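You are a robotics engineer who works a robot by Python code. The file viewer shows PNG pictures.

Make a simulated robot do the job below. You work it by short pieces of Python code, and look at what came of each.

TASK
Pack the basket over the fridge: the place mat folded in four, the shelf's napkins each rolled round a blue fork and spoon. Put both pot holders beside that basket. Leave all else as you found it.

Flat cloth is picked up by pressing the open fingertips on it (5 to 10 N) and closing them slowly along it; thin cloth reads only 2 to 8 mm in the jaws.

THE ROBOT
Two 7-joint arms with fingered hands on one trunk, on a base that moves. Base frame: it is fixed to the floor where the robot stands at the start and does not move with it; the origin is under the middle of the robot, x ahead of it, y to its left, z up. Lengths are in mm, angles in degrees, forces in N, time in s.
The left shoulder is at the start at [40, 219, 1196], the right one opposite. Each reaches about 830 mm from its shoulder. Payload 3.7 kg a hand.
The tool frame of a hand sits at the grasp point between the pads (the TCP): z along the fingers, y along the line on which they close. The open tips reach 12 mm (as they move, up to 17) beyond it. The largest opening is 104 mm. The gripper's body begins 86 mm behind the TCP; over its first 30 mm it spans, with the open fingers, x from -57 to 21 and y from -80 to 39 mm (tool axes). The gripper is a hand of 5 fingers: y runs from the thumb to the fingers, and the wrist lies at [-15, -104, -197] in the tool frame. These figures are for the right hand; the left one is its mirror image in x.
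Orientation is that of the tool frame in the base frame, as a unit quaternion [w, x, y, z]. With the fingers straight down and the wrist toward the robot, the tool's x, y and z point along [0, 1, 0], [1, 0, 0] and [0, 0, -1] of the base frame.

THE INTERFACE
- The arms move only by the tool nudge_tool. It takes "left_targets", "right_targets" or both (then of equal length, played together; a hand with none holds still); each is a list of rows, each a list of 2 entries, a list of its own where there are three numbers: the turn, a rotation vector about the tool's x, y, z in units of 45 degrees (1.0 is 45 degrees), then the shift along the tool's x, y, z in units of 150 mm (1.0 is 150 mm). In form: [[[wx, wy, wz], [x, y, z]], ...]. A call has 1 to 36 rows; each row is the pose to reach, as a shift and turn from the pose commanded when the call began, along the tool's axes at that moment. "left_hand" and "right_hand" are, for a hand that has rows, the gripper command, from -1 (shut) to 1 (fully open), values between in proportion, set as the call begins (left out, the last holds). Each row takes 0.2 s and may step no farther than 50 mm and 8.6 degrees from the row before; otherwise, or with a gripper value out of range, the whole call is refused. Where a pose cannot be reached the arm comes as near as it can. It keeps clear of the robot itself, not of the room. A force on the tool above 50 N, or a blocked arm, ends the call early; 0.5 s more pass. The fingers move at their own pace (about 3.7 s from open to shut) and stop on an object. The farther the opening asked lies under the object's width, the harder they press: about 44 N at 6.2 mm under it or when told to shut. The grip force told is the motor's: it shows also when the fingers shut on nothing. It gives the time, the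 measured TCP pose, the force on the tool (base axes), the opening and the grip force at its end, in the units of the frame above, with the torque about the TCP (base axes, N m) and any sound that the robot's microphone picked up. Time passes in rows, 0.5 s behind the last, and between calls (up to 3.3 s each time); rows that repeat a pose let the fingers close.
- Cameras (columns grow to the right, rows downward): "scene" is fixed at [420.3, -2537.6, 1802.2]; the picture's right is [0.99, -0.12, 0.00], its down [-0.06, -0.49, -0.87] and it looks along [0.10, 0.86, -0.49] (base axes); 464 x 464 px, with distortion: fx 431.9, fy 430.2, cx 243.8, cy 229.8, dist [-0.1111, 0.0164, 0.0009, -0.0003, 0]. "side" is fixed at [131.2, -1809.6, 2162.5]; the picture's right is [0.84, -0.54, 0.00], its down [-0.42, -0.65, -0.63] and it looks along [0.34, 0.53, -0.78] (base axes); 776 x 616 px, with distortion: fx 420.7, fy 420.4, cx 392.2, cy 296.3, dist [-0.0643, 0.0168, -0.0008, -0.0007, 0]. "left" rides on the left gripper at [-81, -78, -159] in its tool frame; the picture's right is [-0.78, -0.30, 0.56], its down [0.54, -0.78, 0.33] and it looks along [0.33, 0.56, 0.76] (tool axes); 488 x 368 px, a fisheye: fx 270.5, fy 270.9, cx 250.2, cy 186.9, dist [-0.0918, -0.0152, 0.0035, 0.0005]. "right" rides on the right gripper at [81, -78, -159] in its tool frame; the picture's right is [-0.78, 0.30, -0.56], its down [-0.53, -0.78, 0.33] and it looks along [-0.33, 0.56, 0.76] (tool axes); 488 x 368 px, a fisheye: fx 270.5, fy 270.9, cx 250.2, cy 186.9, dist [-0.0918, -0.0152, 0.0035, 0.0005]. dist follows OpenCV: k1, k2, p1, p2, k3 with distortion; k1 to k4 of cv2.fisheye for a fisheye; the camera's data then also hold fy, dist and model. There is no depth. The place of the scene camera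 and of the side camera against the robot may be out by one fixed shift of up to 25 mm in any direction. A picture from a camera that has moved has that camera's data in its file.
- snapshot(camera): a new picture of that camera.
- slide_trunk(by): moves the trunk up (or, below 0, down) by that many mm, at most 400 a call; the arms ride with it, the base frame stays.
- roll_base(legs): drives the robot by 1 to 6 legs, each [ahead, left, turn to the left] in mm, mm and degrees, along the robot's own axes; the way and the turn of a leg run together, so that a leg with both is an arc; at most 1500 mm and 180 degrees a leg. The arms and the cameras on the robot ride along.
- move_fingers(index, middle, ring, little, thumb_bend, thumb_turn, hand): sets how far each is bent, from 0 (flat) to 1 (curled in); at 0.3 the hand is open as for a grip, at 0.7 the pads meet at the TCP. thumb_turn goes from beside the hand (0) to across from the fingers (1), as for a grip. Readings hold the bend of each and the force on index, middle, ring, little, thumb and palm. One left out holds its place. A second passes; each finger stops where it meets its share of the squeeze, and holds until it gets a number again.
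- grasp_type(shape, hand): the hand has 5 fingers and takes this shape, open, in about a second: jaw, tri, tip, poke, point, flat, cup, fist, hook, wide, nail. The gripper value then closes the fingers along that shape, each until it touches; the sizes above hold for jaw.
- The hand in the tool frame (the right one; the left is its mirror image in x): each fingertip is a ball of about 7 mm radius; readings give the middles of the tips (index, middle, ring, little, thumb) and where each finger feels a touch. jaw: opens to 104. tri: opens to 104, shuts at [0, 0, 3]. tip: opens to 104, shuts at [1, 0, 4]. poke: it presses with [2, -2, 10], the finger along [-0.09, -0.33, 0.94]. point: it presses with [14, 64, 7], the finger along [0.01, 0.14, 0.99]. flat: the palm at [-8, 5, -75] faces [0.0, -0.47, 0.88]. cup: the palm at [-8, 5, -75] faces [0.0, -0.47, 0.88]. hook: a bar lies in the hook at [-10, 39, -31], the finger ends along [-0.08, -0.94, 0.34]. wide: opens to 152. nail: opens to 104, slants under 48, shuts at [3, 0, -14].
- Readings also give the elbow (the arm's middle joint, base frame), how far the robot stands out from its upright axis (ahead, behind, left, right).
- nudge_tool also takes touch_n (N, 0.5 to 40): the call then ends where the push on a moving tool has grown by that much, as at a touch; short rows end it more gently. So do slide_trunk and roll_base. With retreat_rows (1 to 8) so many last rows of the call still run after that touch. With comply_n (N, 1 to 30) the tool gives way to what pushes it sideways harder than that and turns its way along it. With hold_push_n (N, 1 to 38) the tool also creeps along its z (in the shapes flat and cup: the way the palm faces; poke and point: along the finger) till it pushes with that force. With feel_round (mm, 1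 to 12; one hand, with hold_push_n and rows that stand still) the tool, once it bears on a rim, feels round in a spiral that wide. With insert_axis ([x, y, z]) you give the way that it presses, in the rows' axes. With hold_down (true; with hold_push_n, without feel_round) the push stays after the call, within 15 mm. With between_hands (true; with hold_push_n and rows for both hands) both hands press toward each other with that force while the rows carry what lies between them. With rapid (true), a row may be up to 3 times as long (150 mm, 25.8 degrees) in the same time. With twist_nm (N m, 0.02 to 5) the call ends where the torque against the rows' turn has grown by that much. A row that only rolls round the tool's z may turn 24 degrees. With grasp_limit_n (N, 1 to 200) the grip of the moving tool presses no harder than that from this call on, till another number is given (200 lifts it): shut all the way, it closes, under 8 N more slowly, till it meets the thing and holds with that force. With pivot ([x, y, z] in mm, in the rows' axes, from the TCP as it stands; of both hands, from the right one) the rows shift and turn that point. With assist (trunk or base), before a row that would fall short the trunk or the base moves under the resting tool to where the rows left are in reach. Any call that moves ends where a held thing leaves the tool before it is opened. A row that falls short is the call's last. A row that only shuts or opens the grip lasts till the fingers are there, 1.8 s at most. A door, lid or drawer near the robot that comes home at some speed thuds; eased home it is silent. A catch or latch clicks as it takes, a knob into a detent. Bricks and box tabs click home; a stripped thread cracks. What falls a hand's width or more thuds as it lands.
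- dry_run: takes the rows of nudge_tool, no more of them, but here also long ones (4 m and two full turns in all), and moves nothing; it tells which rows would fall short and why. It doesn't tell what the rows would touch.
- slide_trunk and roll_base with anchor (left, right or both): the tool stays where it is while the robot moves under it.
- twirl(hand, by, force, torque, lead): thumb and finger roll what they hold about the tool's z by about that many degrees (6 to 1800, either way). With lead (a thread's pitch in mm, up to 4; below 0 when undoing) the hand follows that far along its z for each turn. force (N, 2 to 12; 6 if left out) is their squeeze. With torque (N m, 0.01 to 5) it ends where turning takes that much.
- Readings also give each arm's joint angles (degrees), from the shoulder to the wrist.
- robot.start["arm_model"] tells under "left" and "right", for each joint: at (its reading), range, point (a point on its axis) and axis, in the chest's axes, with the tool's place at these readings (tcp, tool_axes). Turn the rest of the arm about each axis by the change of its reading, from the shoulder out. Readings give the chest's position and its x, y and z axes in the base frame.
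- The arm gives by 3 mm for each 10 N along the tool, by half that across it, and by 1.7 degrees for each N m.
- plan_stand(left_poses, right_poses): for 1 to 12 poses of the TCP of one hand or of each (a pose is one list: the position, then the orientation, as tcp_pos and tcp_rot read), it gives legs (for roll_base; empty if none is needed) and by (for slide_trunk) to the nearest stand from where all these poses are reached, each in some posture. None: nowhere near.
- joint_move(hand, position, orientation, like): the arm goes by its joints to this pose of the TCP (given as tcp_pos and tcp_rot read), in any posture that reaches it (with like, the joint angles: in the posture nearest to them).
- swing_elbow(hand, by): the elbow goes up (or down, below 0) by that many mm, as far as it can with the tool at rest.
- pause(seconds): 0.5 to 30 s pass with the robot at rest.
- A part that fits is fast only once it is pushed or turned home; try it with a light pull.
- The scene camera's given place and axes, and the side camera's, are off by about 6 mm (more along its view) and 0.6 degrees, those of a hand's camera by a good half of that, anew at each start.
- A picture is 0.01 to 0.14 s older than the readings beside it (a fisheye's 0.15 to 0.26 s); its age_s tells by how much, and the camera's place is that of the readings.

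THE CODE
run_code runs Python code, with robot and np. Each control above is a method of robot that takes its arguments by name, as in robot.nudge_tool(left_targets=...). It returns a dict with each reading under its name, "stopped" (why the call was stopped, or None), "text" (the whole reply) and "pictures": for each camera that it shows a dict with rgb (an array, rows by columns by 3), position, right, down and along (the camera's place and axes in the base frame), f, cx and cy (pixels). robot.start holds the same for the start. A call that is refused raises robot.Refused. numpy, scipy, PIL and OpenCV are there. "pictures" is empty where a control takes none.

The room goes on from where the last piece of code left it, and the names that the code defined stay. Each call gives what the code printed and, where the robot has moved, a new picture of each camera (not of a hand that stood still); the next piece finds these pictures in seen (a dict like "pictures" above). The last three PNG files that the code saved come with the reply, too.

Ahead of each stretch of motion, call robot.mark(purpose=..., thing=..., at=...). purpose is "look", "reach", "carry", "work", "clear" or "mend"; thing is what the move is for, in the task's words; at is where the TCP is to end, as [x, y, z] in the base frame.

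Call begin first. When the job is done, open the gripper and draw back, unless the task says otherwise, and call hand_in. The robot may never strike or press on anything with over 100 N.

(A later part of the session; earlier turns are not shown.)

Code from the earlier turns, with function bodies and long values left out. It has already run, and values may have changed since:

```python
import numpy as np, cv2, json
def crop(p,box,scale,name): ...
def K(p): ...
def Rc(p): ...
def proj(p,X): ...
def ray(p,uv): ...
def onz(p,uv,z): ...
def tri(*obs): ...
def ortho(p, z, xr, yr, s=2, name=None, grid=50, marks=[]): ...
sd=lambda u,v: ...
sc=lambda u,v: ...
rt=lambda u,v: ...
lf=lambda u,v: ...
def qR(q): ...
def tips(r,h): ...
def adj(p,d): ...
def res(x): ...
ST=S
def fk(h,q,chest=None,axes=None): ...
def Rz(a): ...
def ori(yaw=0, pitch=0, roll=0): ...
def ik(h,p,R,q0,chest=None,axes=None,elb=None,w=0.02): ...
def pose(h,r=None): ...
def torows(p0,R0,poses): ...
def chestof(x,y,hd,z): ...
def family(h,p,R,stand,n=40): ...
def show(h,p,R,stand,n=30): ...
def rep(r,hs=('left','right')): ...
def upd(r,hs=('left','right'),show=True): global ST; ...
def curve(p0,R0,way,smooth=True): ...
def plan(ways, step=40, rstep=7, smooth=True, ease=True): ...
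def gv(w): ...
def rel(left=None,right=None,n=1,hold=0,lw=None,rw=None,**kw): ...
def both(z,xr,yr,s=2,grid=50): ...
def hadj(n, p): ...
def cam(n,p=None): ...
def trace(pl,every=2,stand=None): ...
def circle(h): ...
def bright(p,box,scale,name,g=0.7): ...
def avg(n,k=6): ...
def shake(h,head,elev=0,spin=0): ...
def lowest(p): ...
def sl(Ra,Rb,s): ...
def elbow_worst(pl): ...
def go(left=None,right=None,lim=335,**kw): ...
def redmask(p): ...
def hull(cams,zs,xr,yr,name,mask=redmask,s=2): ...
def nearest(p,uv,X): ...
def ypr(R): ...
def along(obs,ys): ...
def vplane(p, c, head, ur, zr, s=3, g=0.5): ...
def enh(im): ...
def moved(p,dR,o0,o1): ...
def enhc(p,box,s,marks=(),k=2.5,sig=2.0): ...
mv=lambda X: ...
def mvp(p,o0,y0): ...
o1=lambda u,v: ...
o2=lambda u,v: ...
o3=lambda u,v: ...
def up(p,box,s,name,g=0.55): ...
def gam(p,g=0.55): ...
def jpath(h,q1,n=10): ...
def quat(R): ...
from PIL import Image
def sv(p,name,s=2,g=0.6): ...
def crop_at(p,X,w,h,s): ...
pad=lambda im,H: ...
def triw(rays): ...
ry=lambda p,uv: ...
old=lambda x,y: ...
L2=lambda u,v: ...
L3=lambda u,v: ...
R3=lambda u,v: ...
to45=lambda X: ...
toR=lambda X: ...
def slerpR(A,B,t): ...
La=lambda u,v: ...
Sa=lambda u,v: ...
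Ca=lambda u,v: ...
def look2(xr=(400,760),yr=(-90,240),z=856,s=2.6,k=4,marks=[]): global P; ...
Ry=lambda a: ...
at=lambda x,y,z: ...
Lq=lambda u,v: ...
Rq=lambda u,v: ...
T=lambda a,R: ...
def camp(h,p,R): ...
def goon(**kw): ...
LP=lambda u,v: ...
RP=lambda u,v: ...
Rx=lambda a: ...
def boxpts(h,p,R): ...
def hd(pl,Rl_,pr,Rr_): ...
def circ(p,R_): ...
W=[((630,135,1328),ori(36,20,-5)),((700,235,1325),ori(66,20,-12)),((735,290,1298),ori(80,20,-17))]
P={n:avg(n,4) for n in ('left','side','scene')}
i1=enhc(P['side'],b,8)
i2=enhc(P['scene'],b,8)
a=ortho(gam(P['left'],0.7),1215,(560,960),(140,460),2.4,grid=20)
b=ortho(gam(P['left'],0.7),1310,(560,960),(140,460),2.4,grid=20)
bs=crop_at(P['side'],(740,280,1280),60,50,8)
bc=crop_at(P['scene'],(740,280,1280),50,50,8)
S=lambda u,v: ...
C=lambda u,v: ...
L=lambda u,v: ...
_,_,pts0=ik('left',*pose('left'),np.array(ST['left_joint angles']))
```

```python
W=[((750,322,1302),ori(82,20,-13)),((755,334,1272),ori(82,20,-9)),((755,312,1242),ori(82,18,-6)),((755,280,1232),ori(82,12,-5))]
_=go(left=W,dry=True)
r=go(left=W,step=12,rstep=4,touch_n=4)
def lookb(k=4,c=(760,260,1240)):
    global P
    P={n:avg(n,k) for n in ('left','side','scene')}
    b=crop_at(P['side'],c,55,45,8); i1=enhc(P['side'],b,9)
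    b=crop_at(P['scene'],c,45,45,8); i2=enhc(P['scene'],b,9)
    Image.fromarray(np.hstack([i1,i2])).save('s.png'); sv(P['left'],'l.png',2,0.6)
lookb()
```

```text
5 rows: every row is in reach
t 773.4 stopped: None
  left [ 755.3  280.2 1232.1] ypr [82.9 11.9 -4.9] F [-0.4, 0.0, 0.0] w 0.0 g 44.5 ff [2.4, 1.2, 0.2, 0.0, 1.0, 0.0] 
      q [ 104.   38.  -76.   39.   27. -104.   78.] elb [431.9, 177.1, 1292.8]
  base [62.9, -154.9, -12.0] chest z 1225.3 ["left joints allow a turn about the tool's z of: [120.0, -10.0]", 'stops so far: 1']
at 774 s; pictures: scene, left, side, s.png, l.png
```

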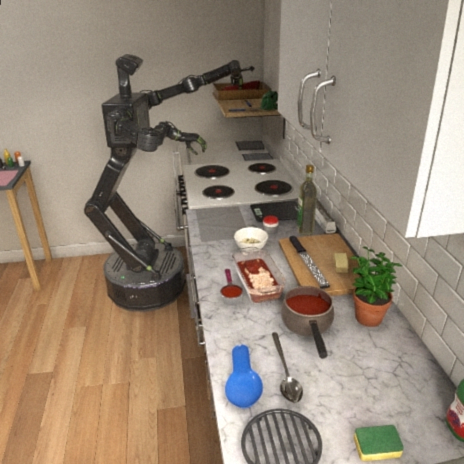

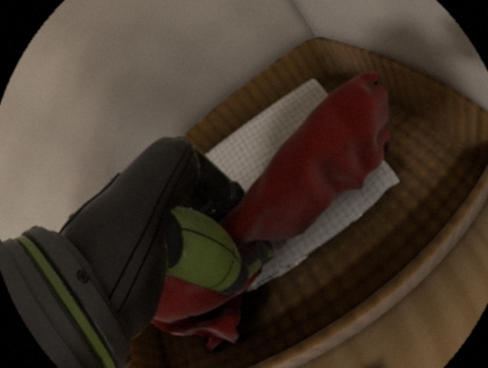

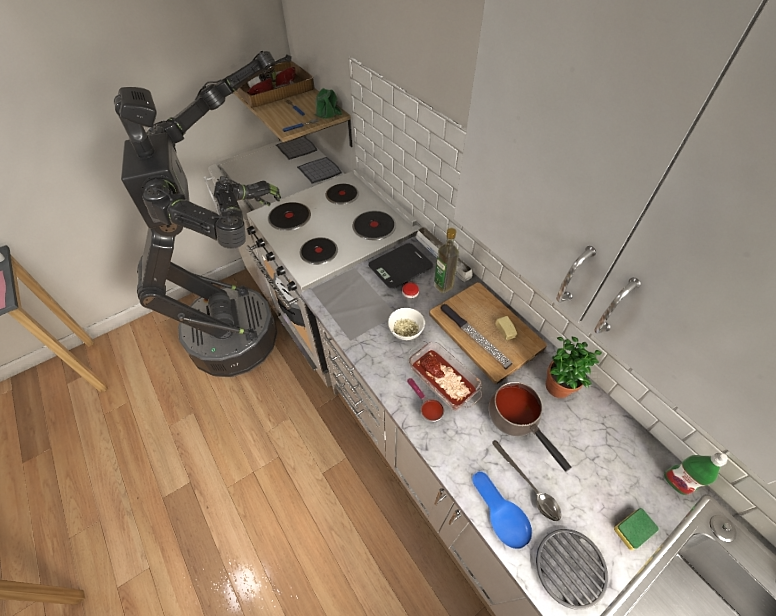

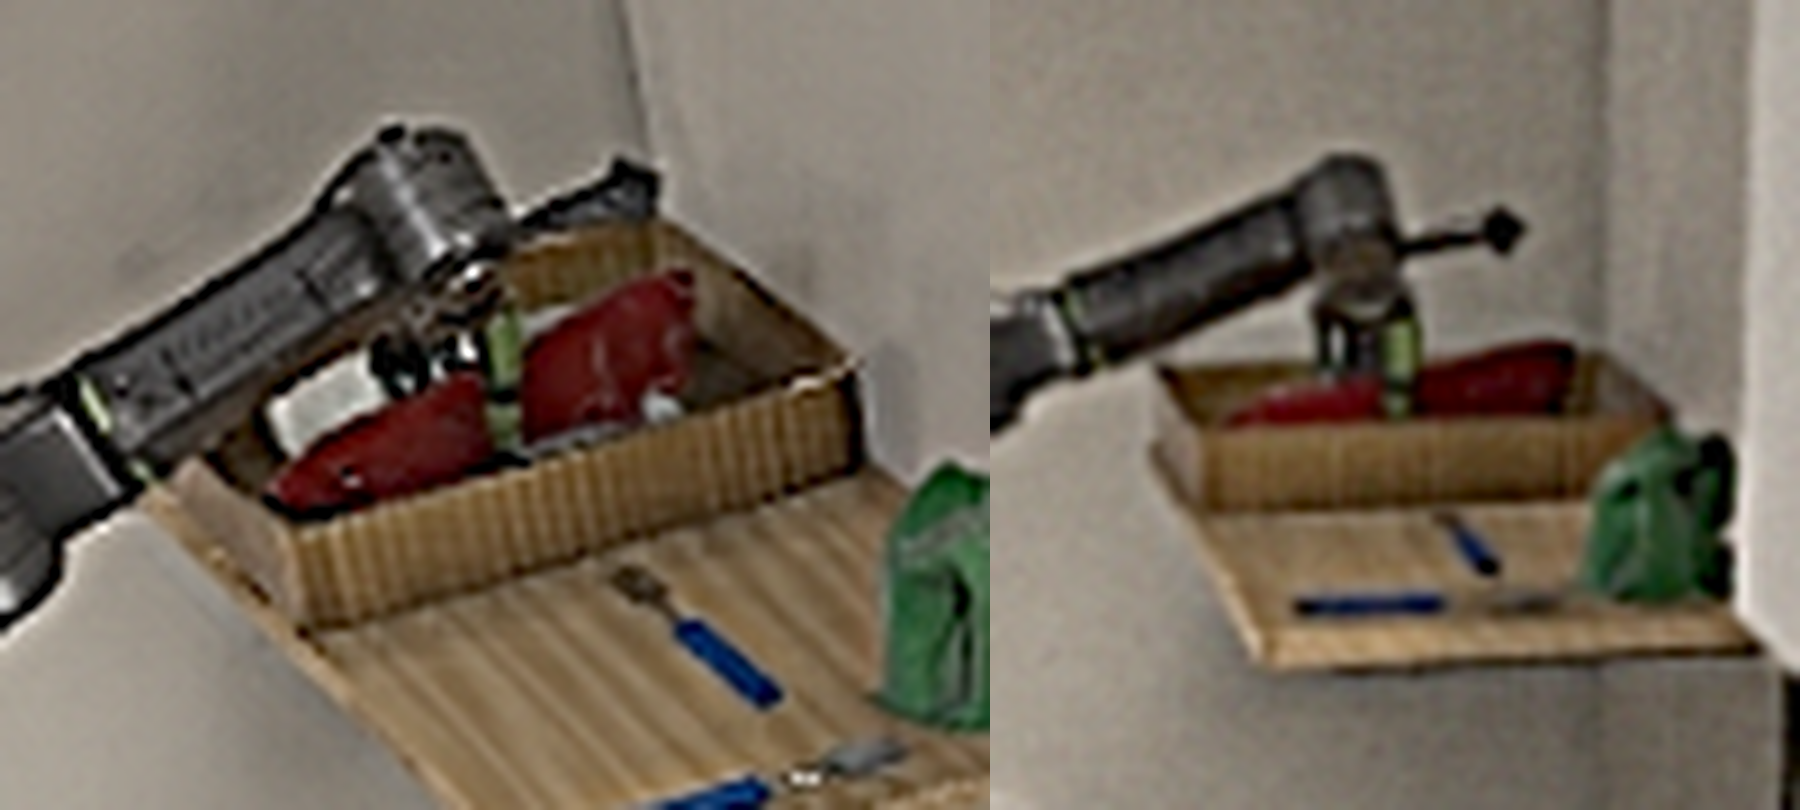

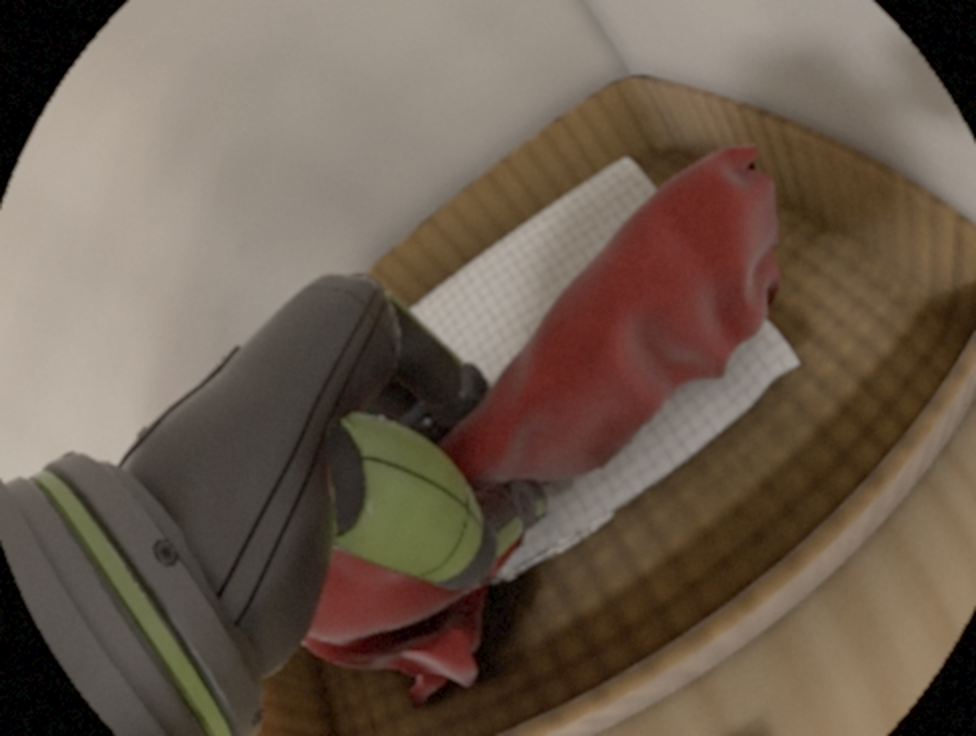

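```python
r=go(left=[((755,256,1226),ori(82,6,-5)),((755,238,1216),ori(82,0,-5))],step=8,rstep=3,touch_n=3)
print(tips(ST,'left').round())
lookb()
```

```text
t 777.6 stopped: None
  left [ 755.   237.2 1216. ] ypr [82.3  0.1 -4.9] F [-0.2, -0.3, -0.1] w 0.0 g 43.7 ff [2.3, 1.1, 0.3, 0.0, 1.0, 0.0] 
      q [ 104.   35.  -70.   35.   33. -107.   79.] elb [438.0, 161.9, 1296.1]
  base [62.9, -154.9, -12.0] chest z 1225.3 ["left joints allow a turn about the tool's z of: [120.0, 0.0]", 'stops so far: 1']
[[ 762.  239. 1212.]
 [ 744.  236. 1211.]
 [ 727.  242. 1213.]
 [ 712.  245. 1224.]
 [ 755.  226. 1216.]]
at 778 s; pictures: scene, left, side, s.png, l.png
```

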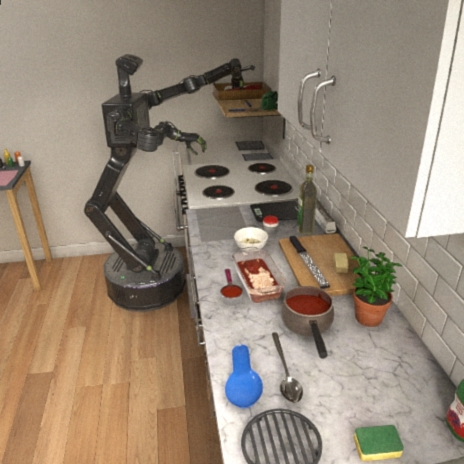

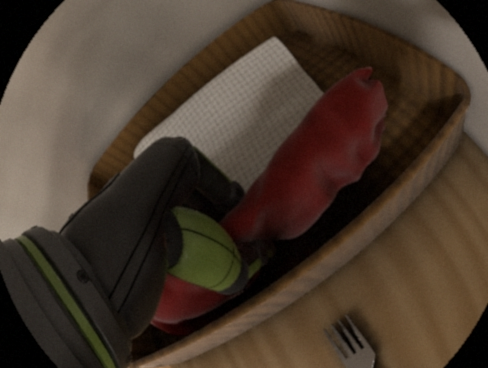

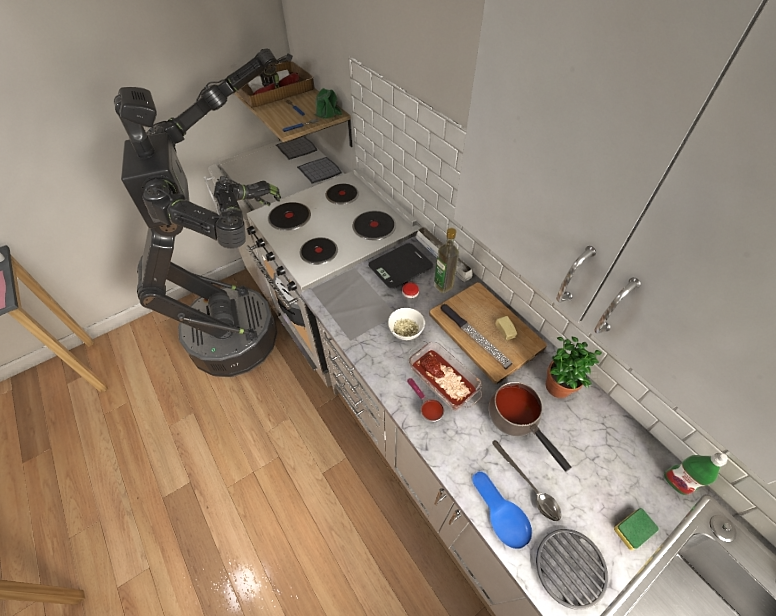

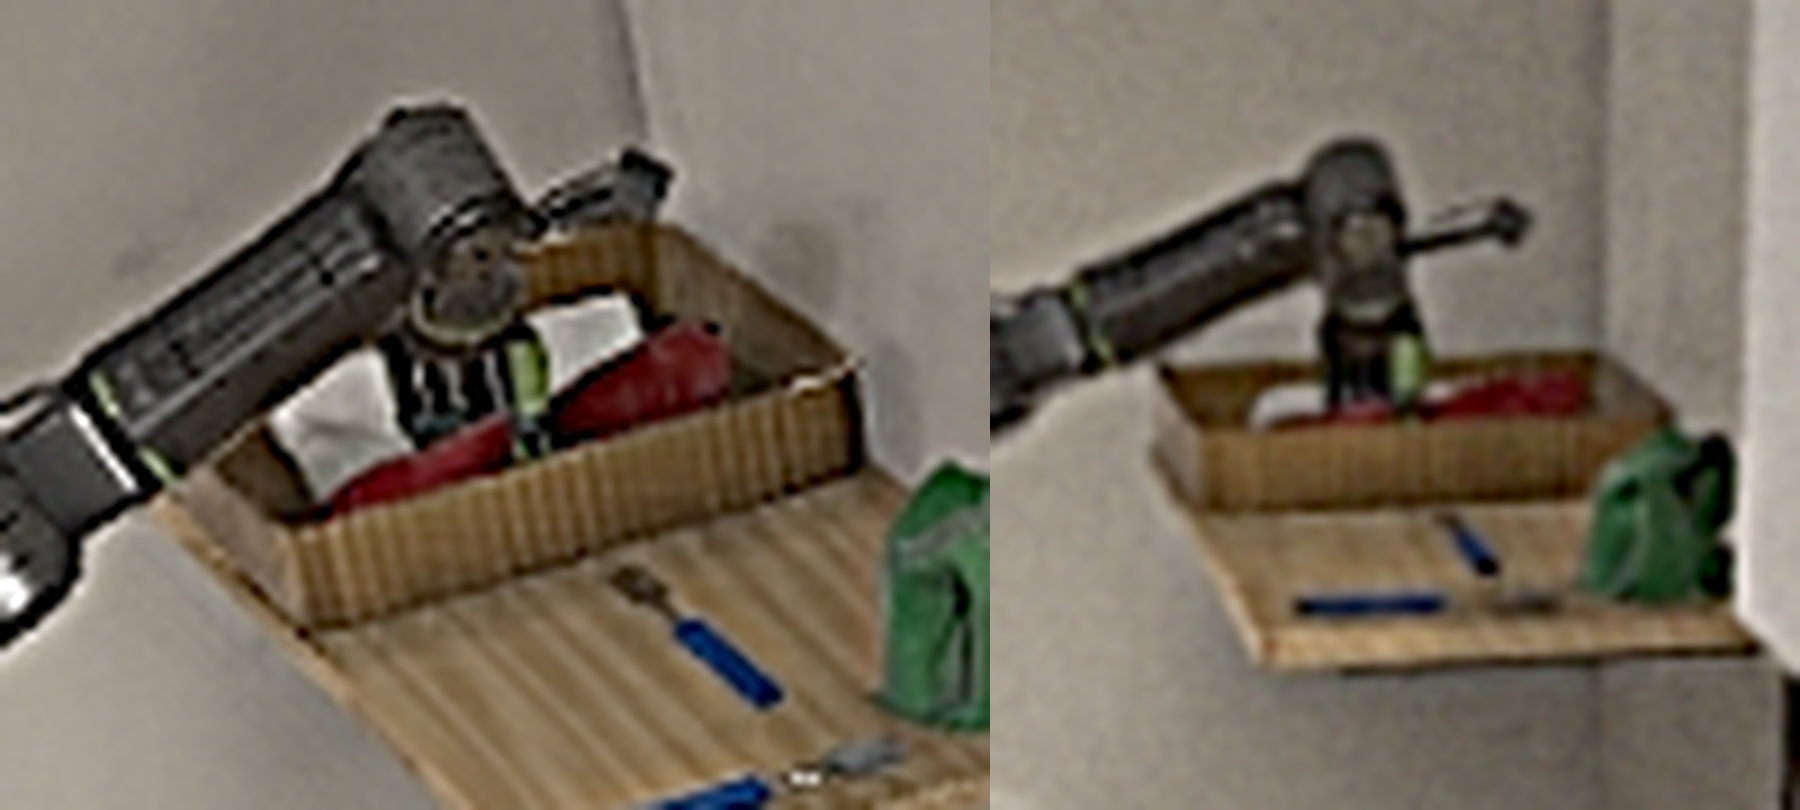

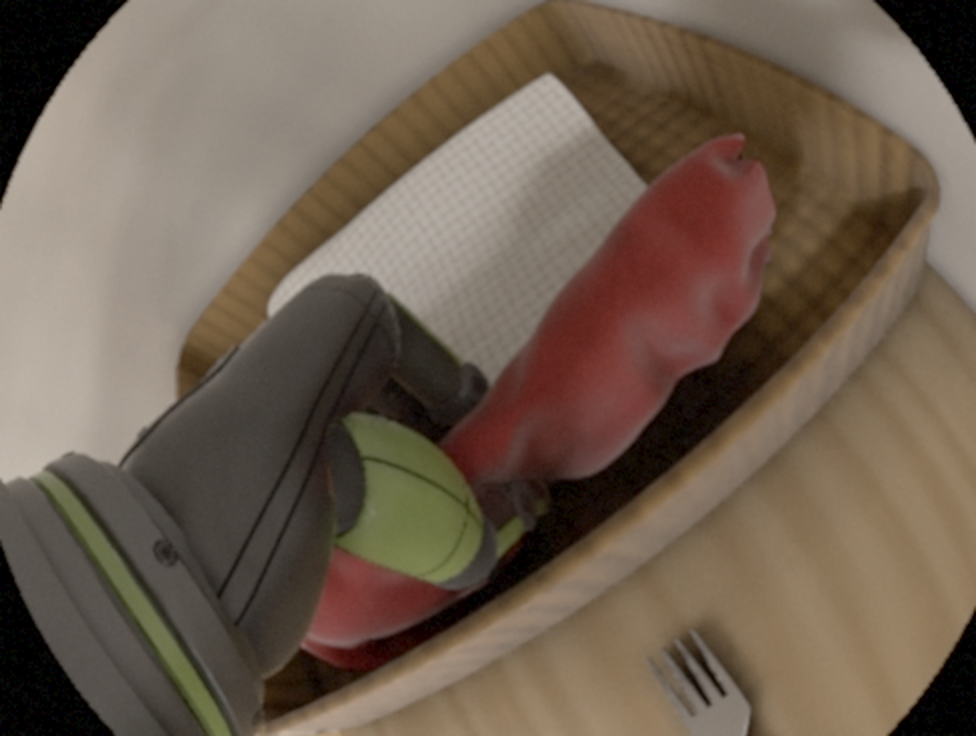

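```python
robot.mark(purpose='clear',thing='red napkin roll',at=[750,245,1300])
r=rel(left=(0,5,5),n=4,hold=3,lw=36)
print(tips(ST,'left').round(), r.get('sound'))
lookb()
```

```text
t 779.2 stopped: None
  left [ 755.6  242.1 1220.9] ypr [82.3  0.2 -4.8] F [-0.4, -0.6, 0.4] w 37.0 g 0.1 ff [0.0, 0.1, 0.0, 0.0, 0.0, 0.1] 
      q [ 104.   35.  -70.   32.   33. -106.   77.] elb [438.2, 158.0, 1300.2]
  base [62.9, -154.9, -12.0] chest z 1225.3 ["left joints allow a turn about the tool's z of: [120.0, 0.0]", 'stops so far: 1']
[[ 764.  266. 1218.]
 [ 749.  269. 1216.]
 [ 732.  271. 1219.]
 [ 717.  275. 1230.]
 [ 752.  215. 1217.]] None
at 779 s; pictures: scene, left, side, s.png, l.png
```

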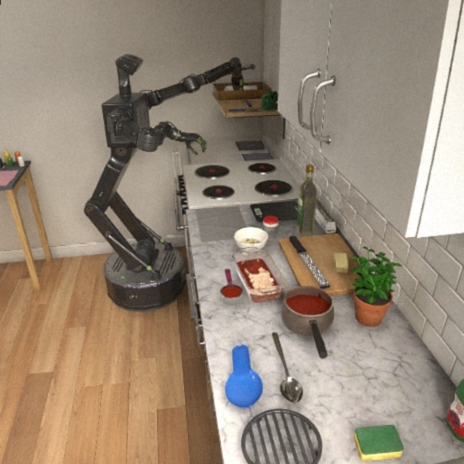

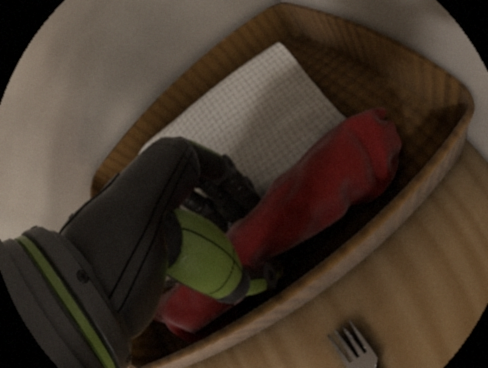

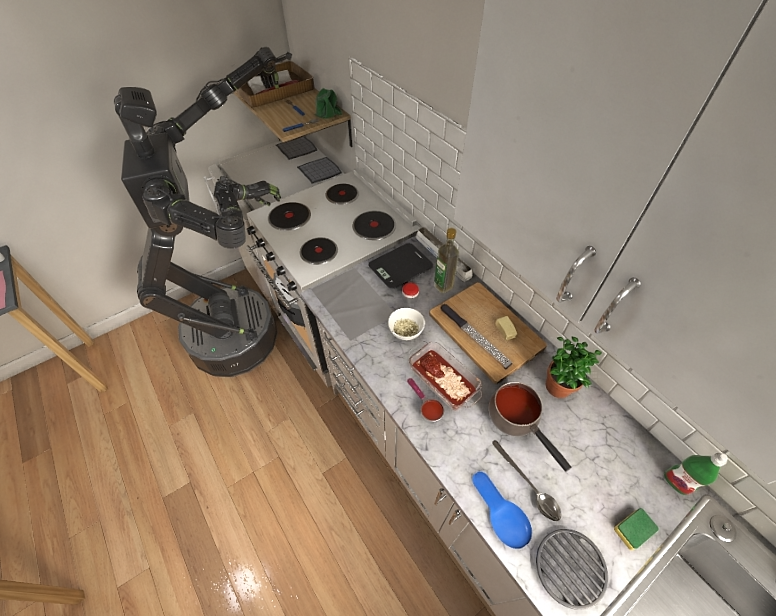

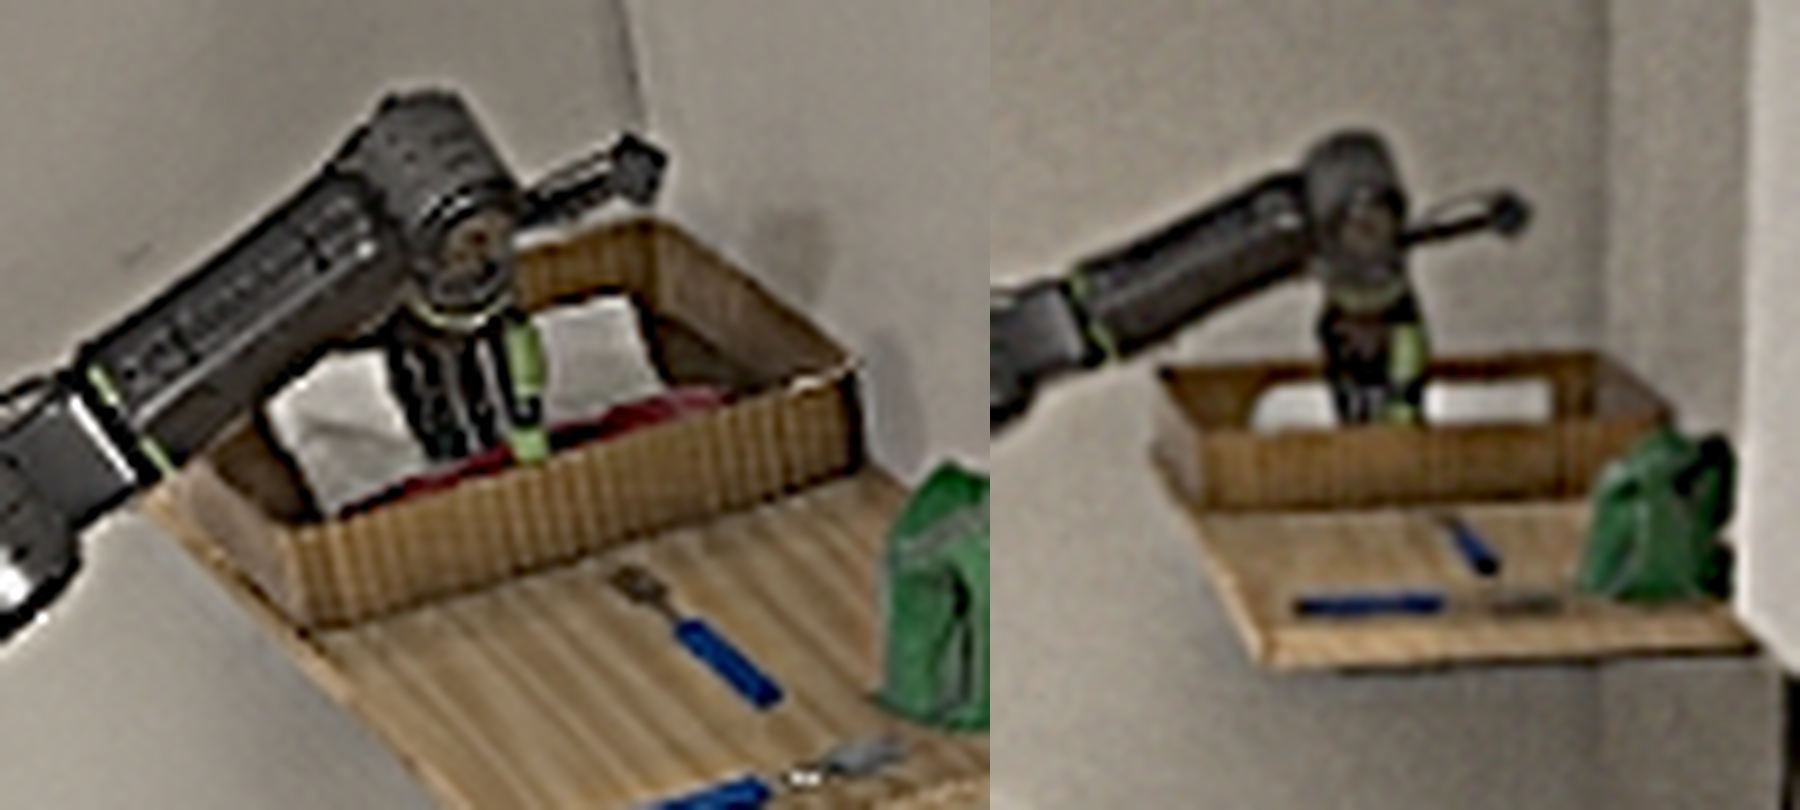

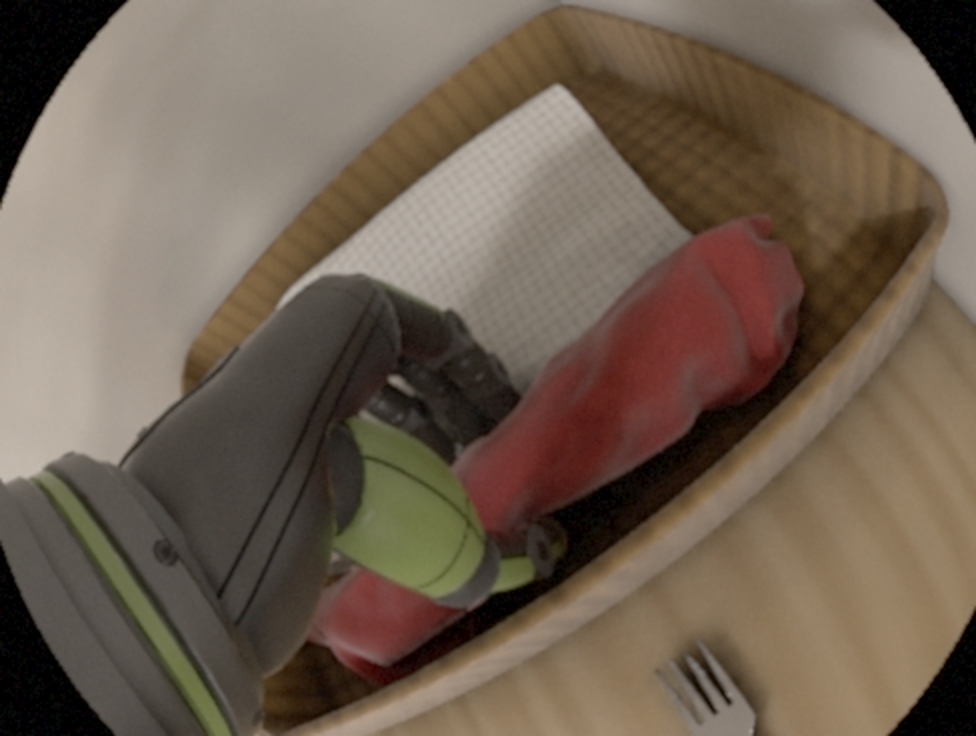

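```python
r=go(left=[((755,245,1236),ori(82,0,-7)),((750,245,1275),ori(80,5,-13)),((730,232,1315),ori(70,10,-16))],step=10,rstep=4,lw=46,hold=1)
lookb()
a=ortho(gam(P['left'],0.6),1218,(560,960),(140,460),2.4,grid=20); Image.fromarray(enh(a)).save('o.png')
```

```text
t 782.1 stopped: None
  left [ 728.3  232.4 1315. ] ypr [ 72.9   9.3 -16.5] F [-0.2, 0.0, 0.4] w 45.9 g 0.1 ff [0.0, 0.0, 0.0, 0.0, 0.1, 0.0] 
      q [ 109.   47.  -70.   63.   34. -110.   80.] elb [403.1, 223.0, 1309.1]
  base [62.9, -154.9, -12.0] chest z 1225.7 ["left joints allow a turn about the tool's z of: [130.0, -40.0]", 'stops so far: 1']
at 782 s; pictures: scene, left, side, s.png, l.png, o.png
```

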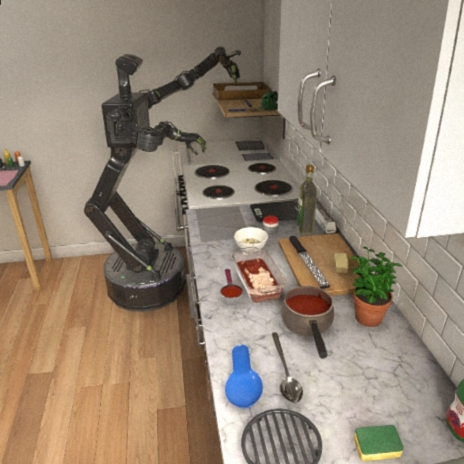

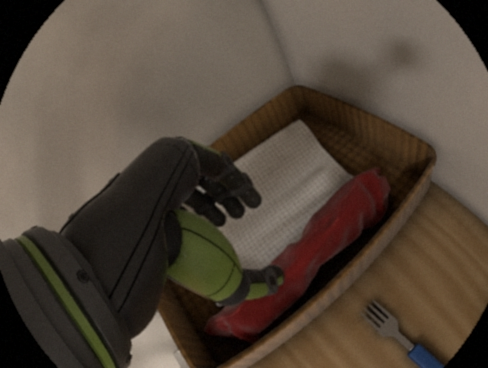

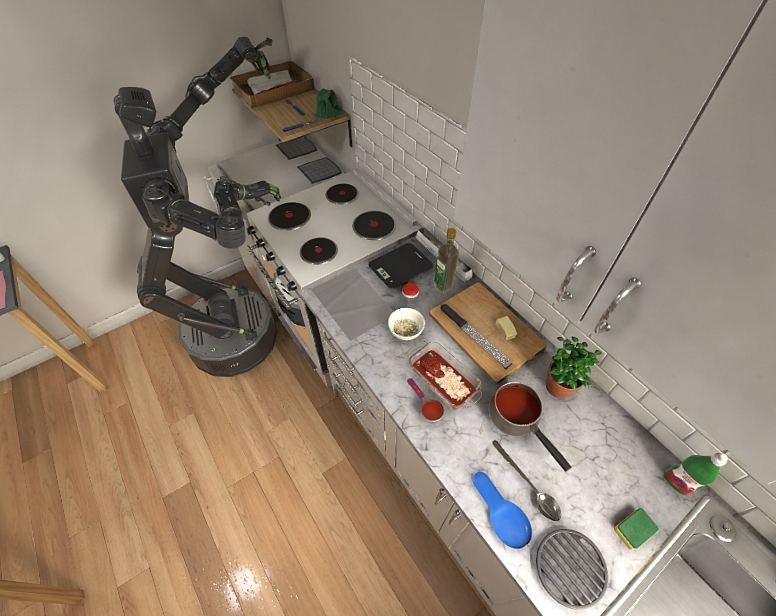

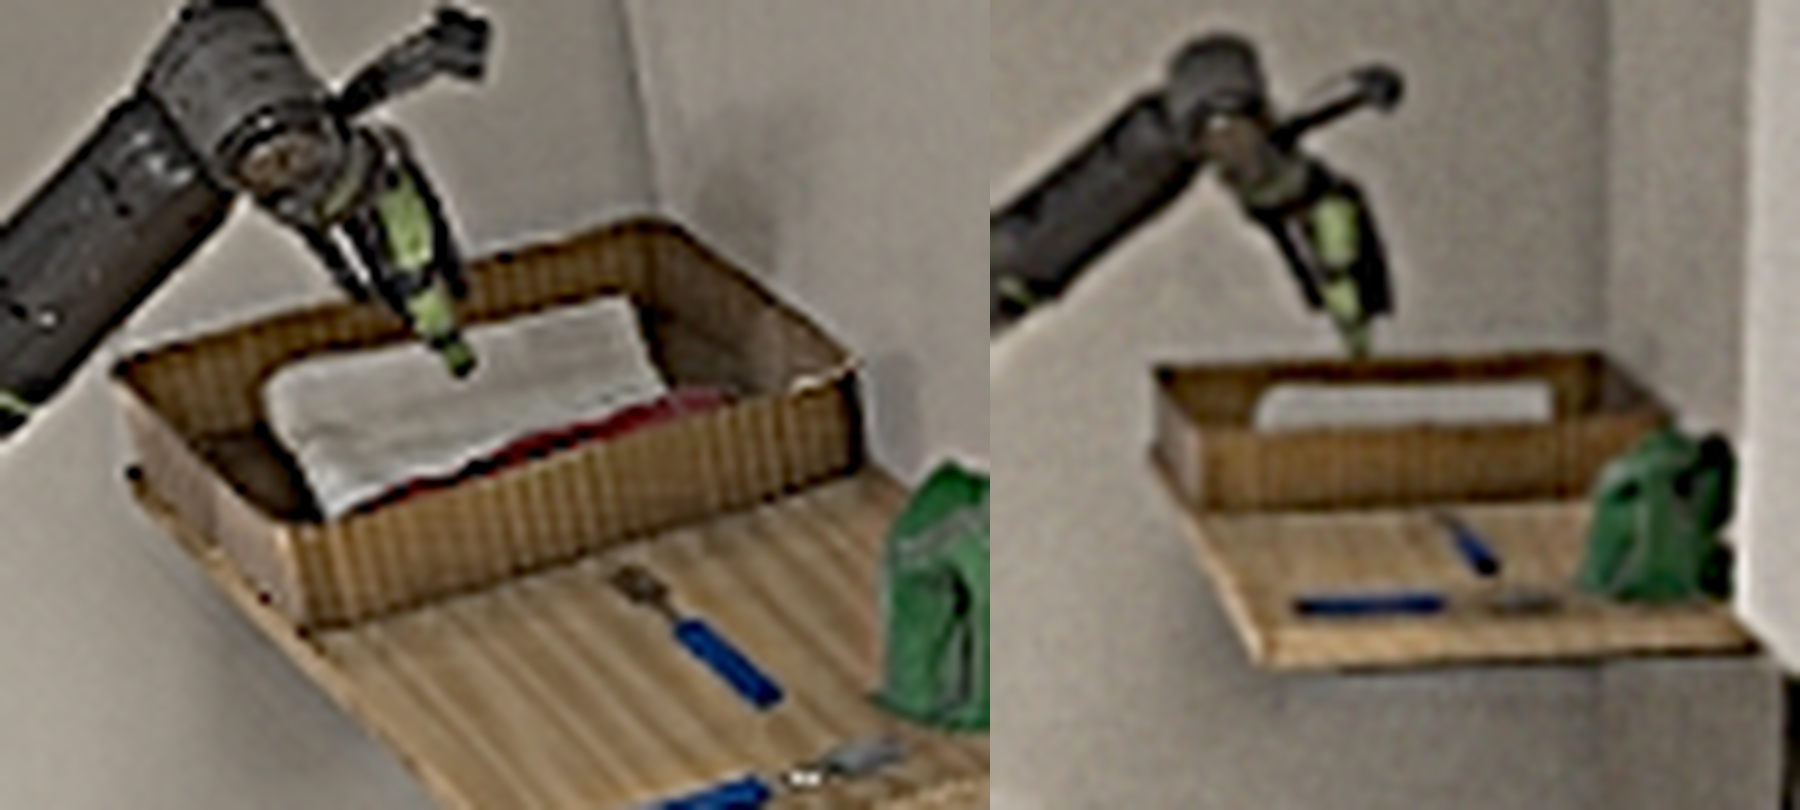

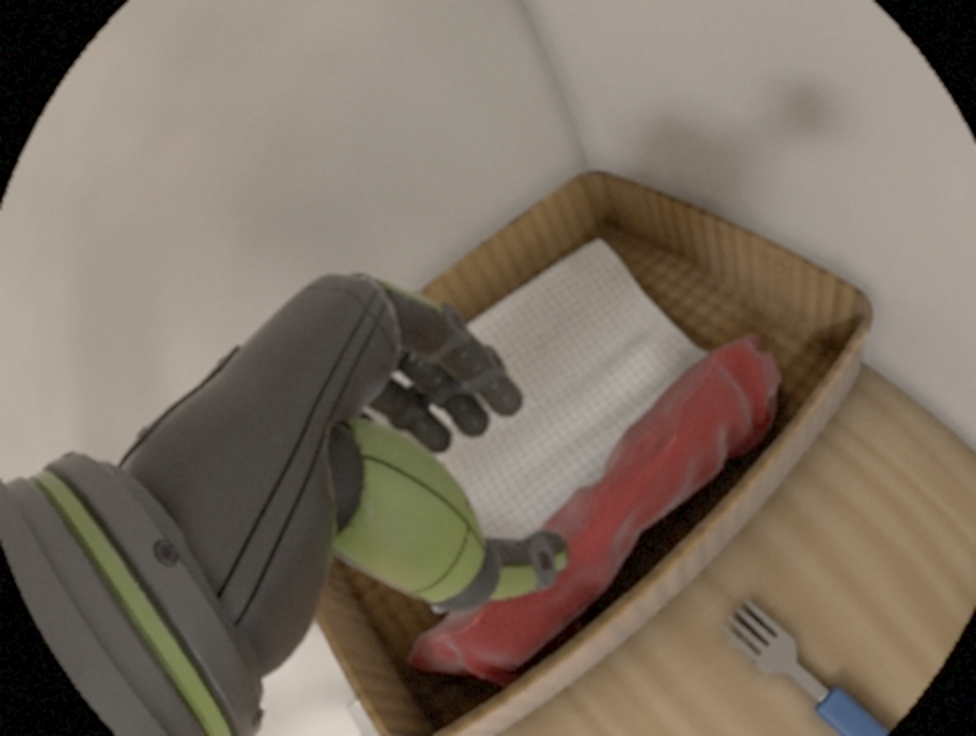

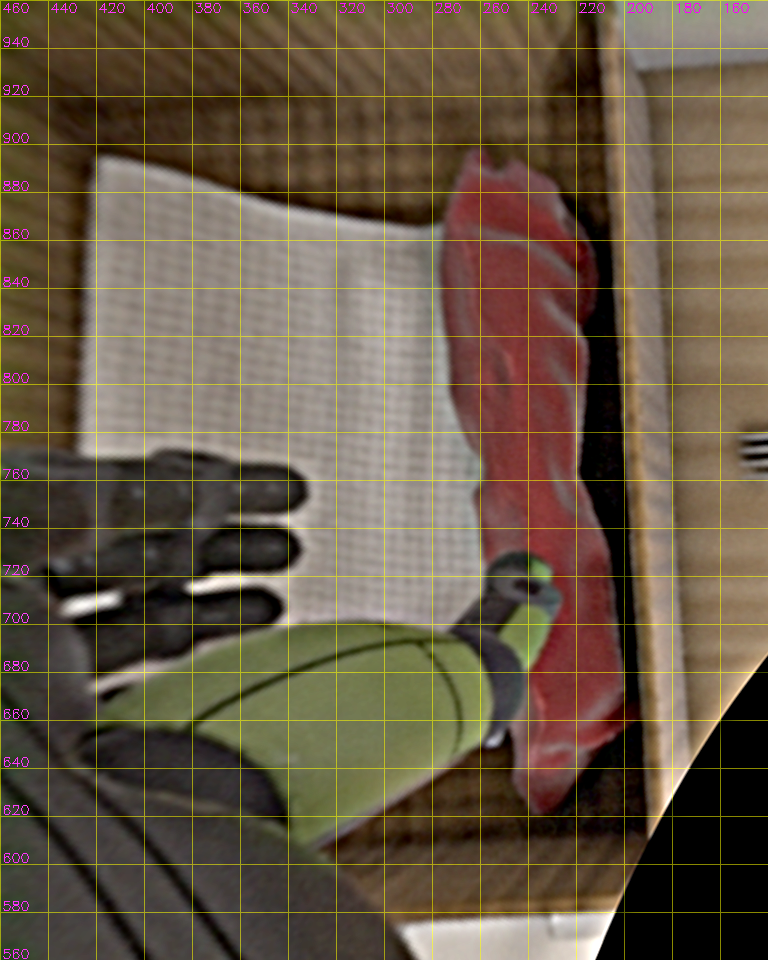

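```python
robot.mark(purpose='reach',thing='green napkin',at=[830,-45,1215])
W=[((735,140,1315),ori(45,15,-8)),((750,50,1285),ori(15,20,0))]
_=go(left=W,dry=True)
r=go(left=W,step=32,rstep=7,hold=1)
PG1=avg('left',6); sv(PG1,'l.png',2,0.6)
b=crop_at(PG1,(875,-65,1230),75,65,8); print(b); Image.fromarray(enhc(gam(PG1,0.75),b,7,k=2.0)).save('g.png')
PS={n:avg(n,8) for n in ('side','scene')}
bs=crop_at(PS['side'],(875,-65,1230),25,25,8); bc=crop_at(PS['scene'],(875,-65,1230),20,20,8)
Image.fromarray(np.hstack([enhc(gam(PS['side'],0.75),bs,16),enhc(gam(PS['scene'],0.75),bc,20)])).save('s.png')
```

```text
10 rows: every row is in reach
t 785.0 stopped: None
  left [ 750.5   50.8 1284.4] ypr [14.8 20.2  0.2] F [-0.4, -0.1, 0.6] w 46.1 g 0.1 ff [0.1, 0.1, 0.0, 0.1, 0.0, 0.0] 
      q [104.  46. -71.  83.  46. -90.  54.] elb [414.0, 213.0, 1288.1]
  base [62.9, -154.9, -12.0] chest z 1225.8 ["left joints allow a turn about the tool's z of: [100.0, -90.0]", 'stops so far: 1']
(310, 58, 460, 188)
at 785 s; pictures: scene, left, side, l.png, g.png, s.png
```

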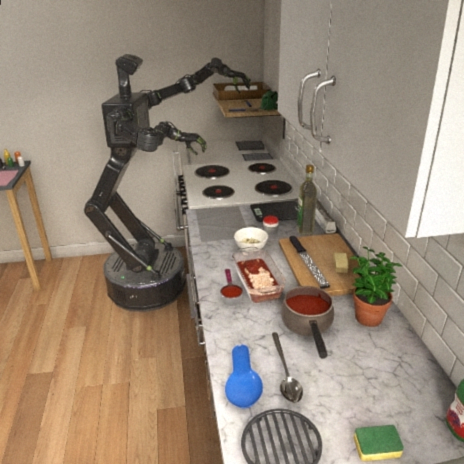

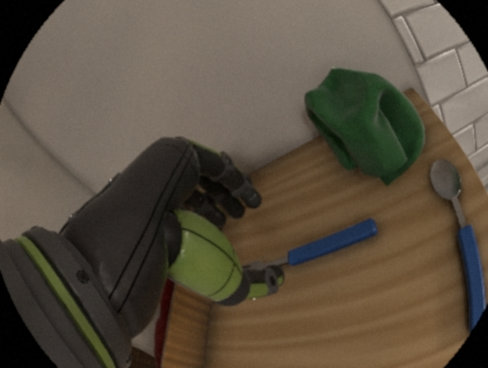

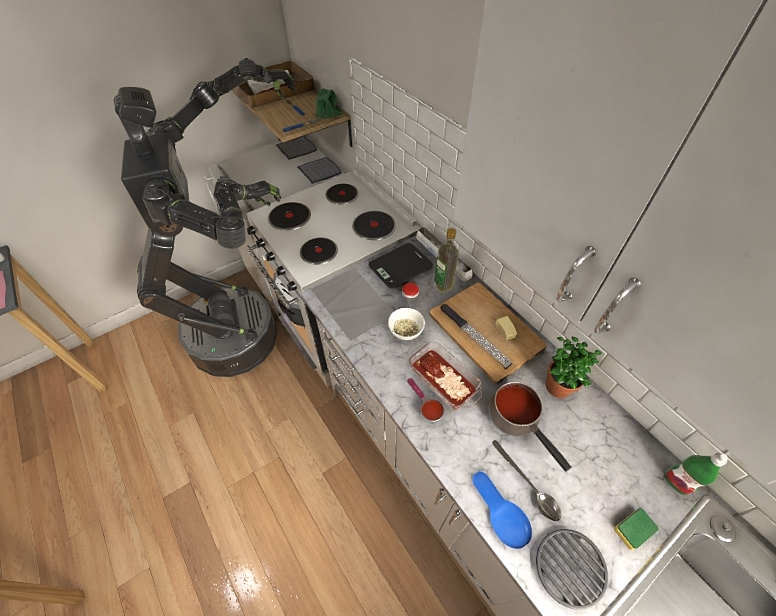

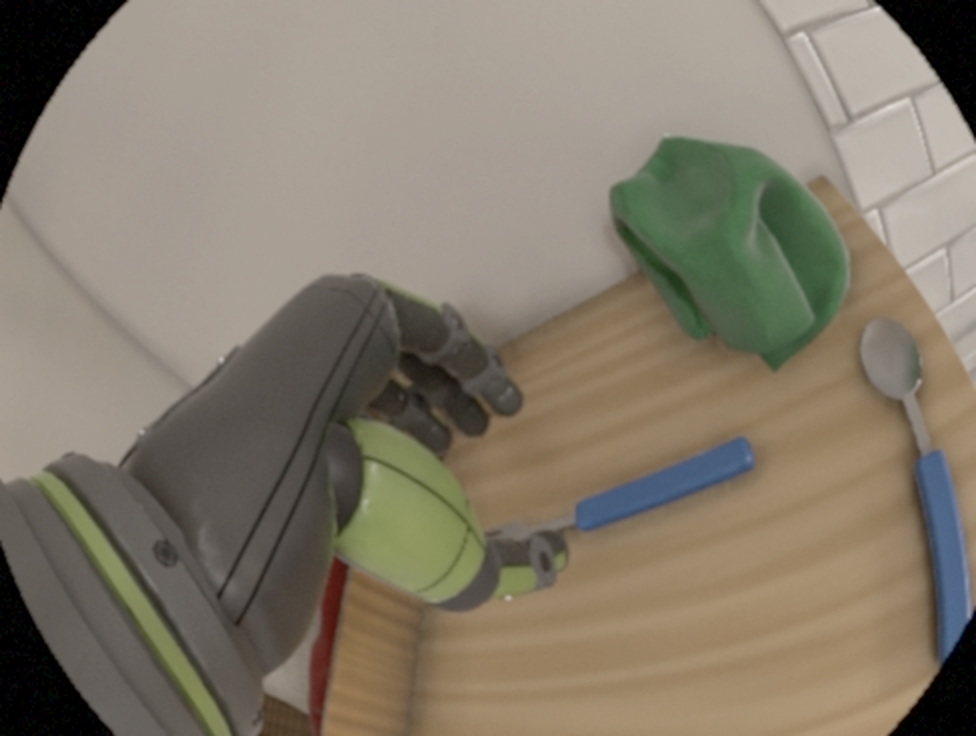

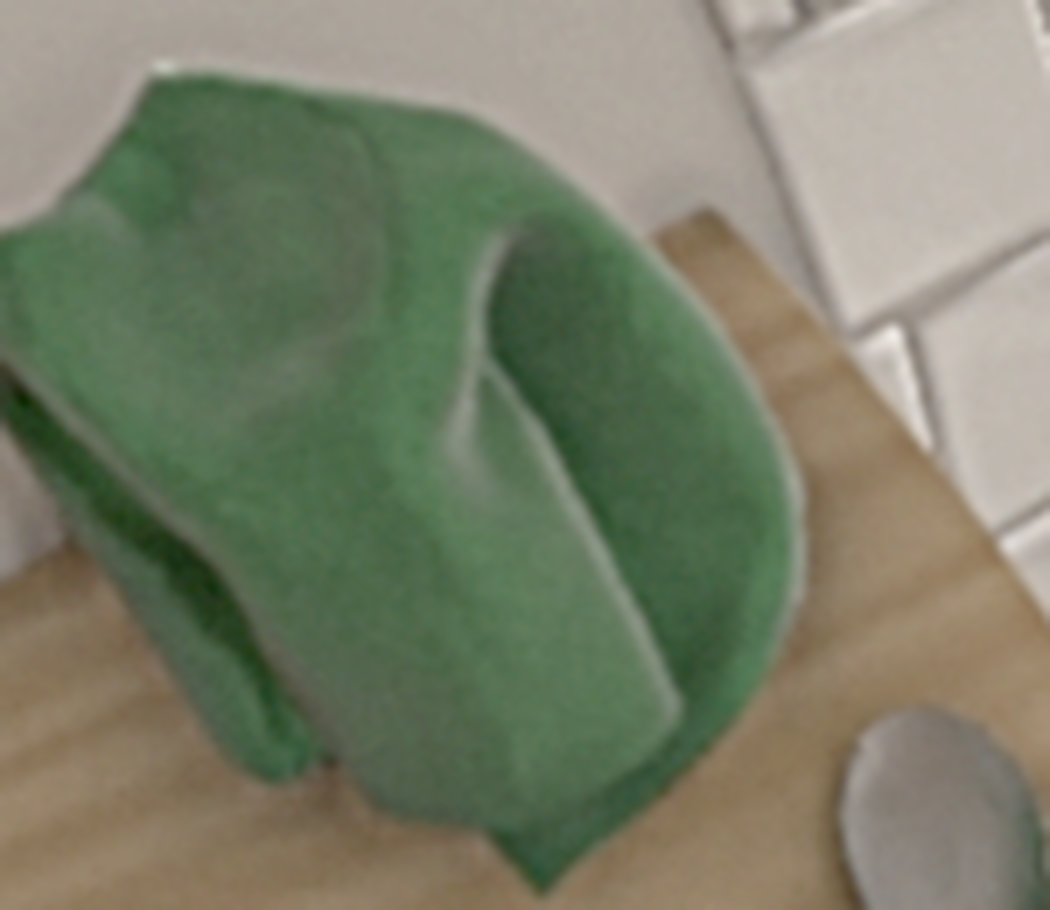

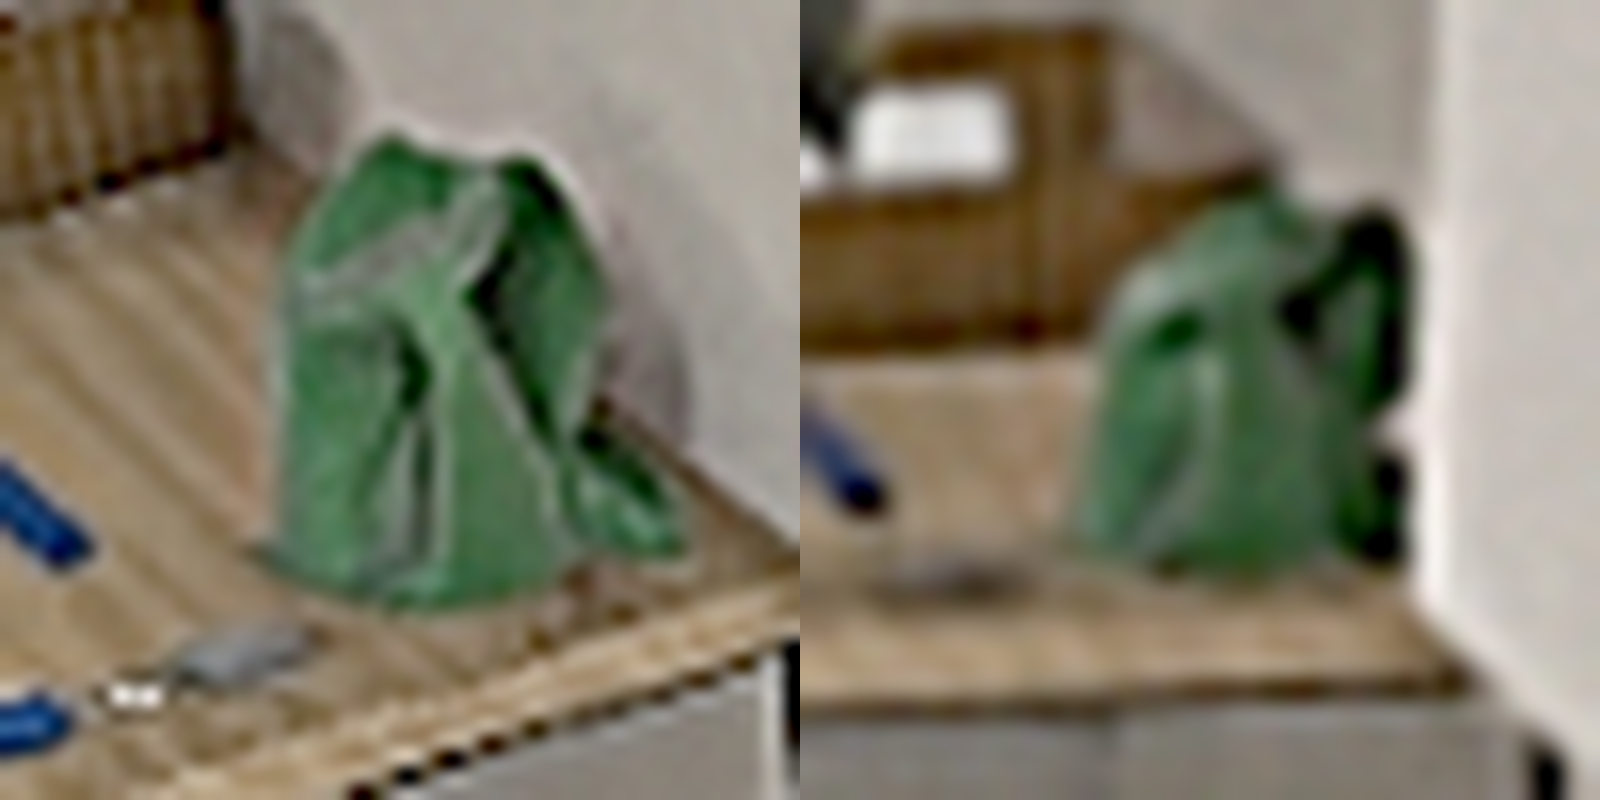

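```python
S=lambda u,v:(PS['side'],(bs[0]+u/16-.5,bs[1]+v/16-.5)); C=lambda u,v:(PS['scene'],(bc[0]+(u-800)/20-.5,bc[1]+v/20-.5)); L=lambda u,v:(PG1,(u/2-.25,v/2-.25))
print(tri(S(390,135),L(615,190),C(1260,185)), tri(S(520,155),L(668,138),C(1375,210)), tri(S(410,350),L(762,200),C(1185,325)), tri(S(255,555),L(776,368)))
for n,uv in dict(corner=(776,368),fh_end=(752,455),fh_neck=(580,516),sh_neck=(932,455),bowl=(875,320)).items(): print(n,onz(PG1,(uv[0]/2-.25,uv[1]/2-.25),1197 if n!='corner' else 1194).round())
a=ortho(gam(PG1,0.7),1199,(600,960),(-170,190),2.6,grid=20); Image.fromarray(a).save('o.png')
```

```text
(array([ 898.7,   -5.1, 1283.8]), [3.9, 5.1, 3.4]) (array([ 923.8,  -43. , 1285.1]), [2.0, 5.2, 3.2]) (array([ 866.8,  -73.8, 1257.6]), [5.0, 6.2, 5.0]) (array([ 829.2,  -41.9, 1190.9]), [2.5, 2.5])
corner [ 830.  -42. 1194.]
fh_end [ 783.  -20. 1197.]
fh_neck [ 780.   76. 1197.]
sh_neck [ 745. -107. 1197.]
bowl [ 829. -105. 1197.]
at 785 s; pictures: o.png
```

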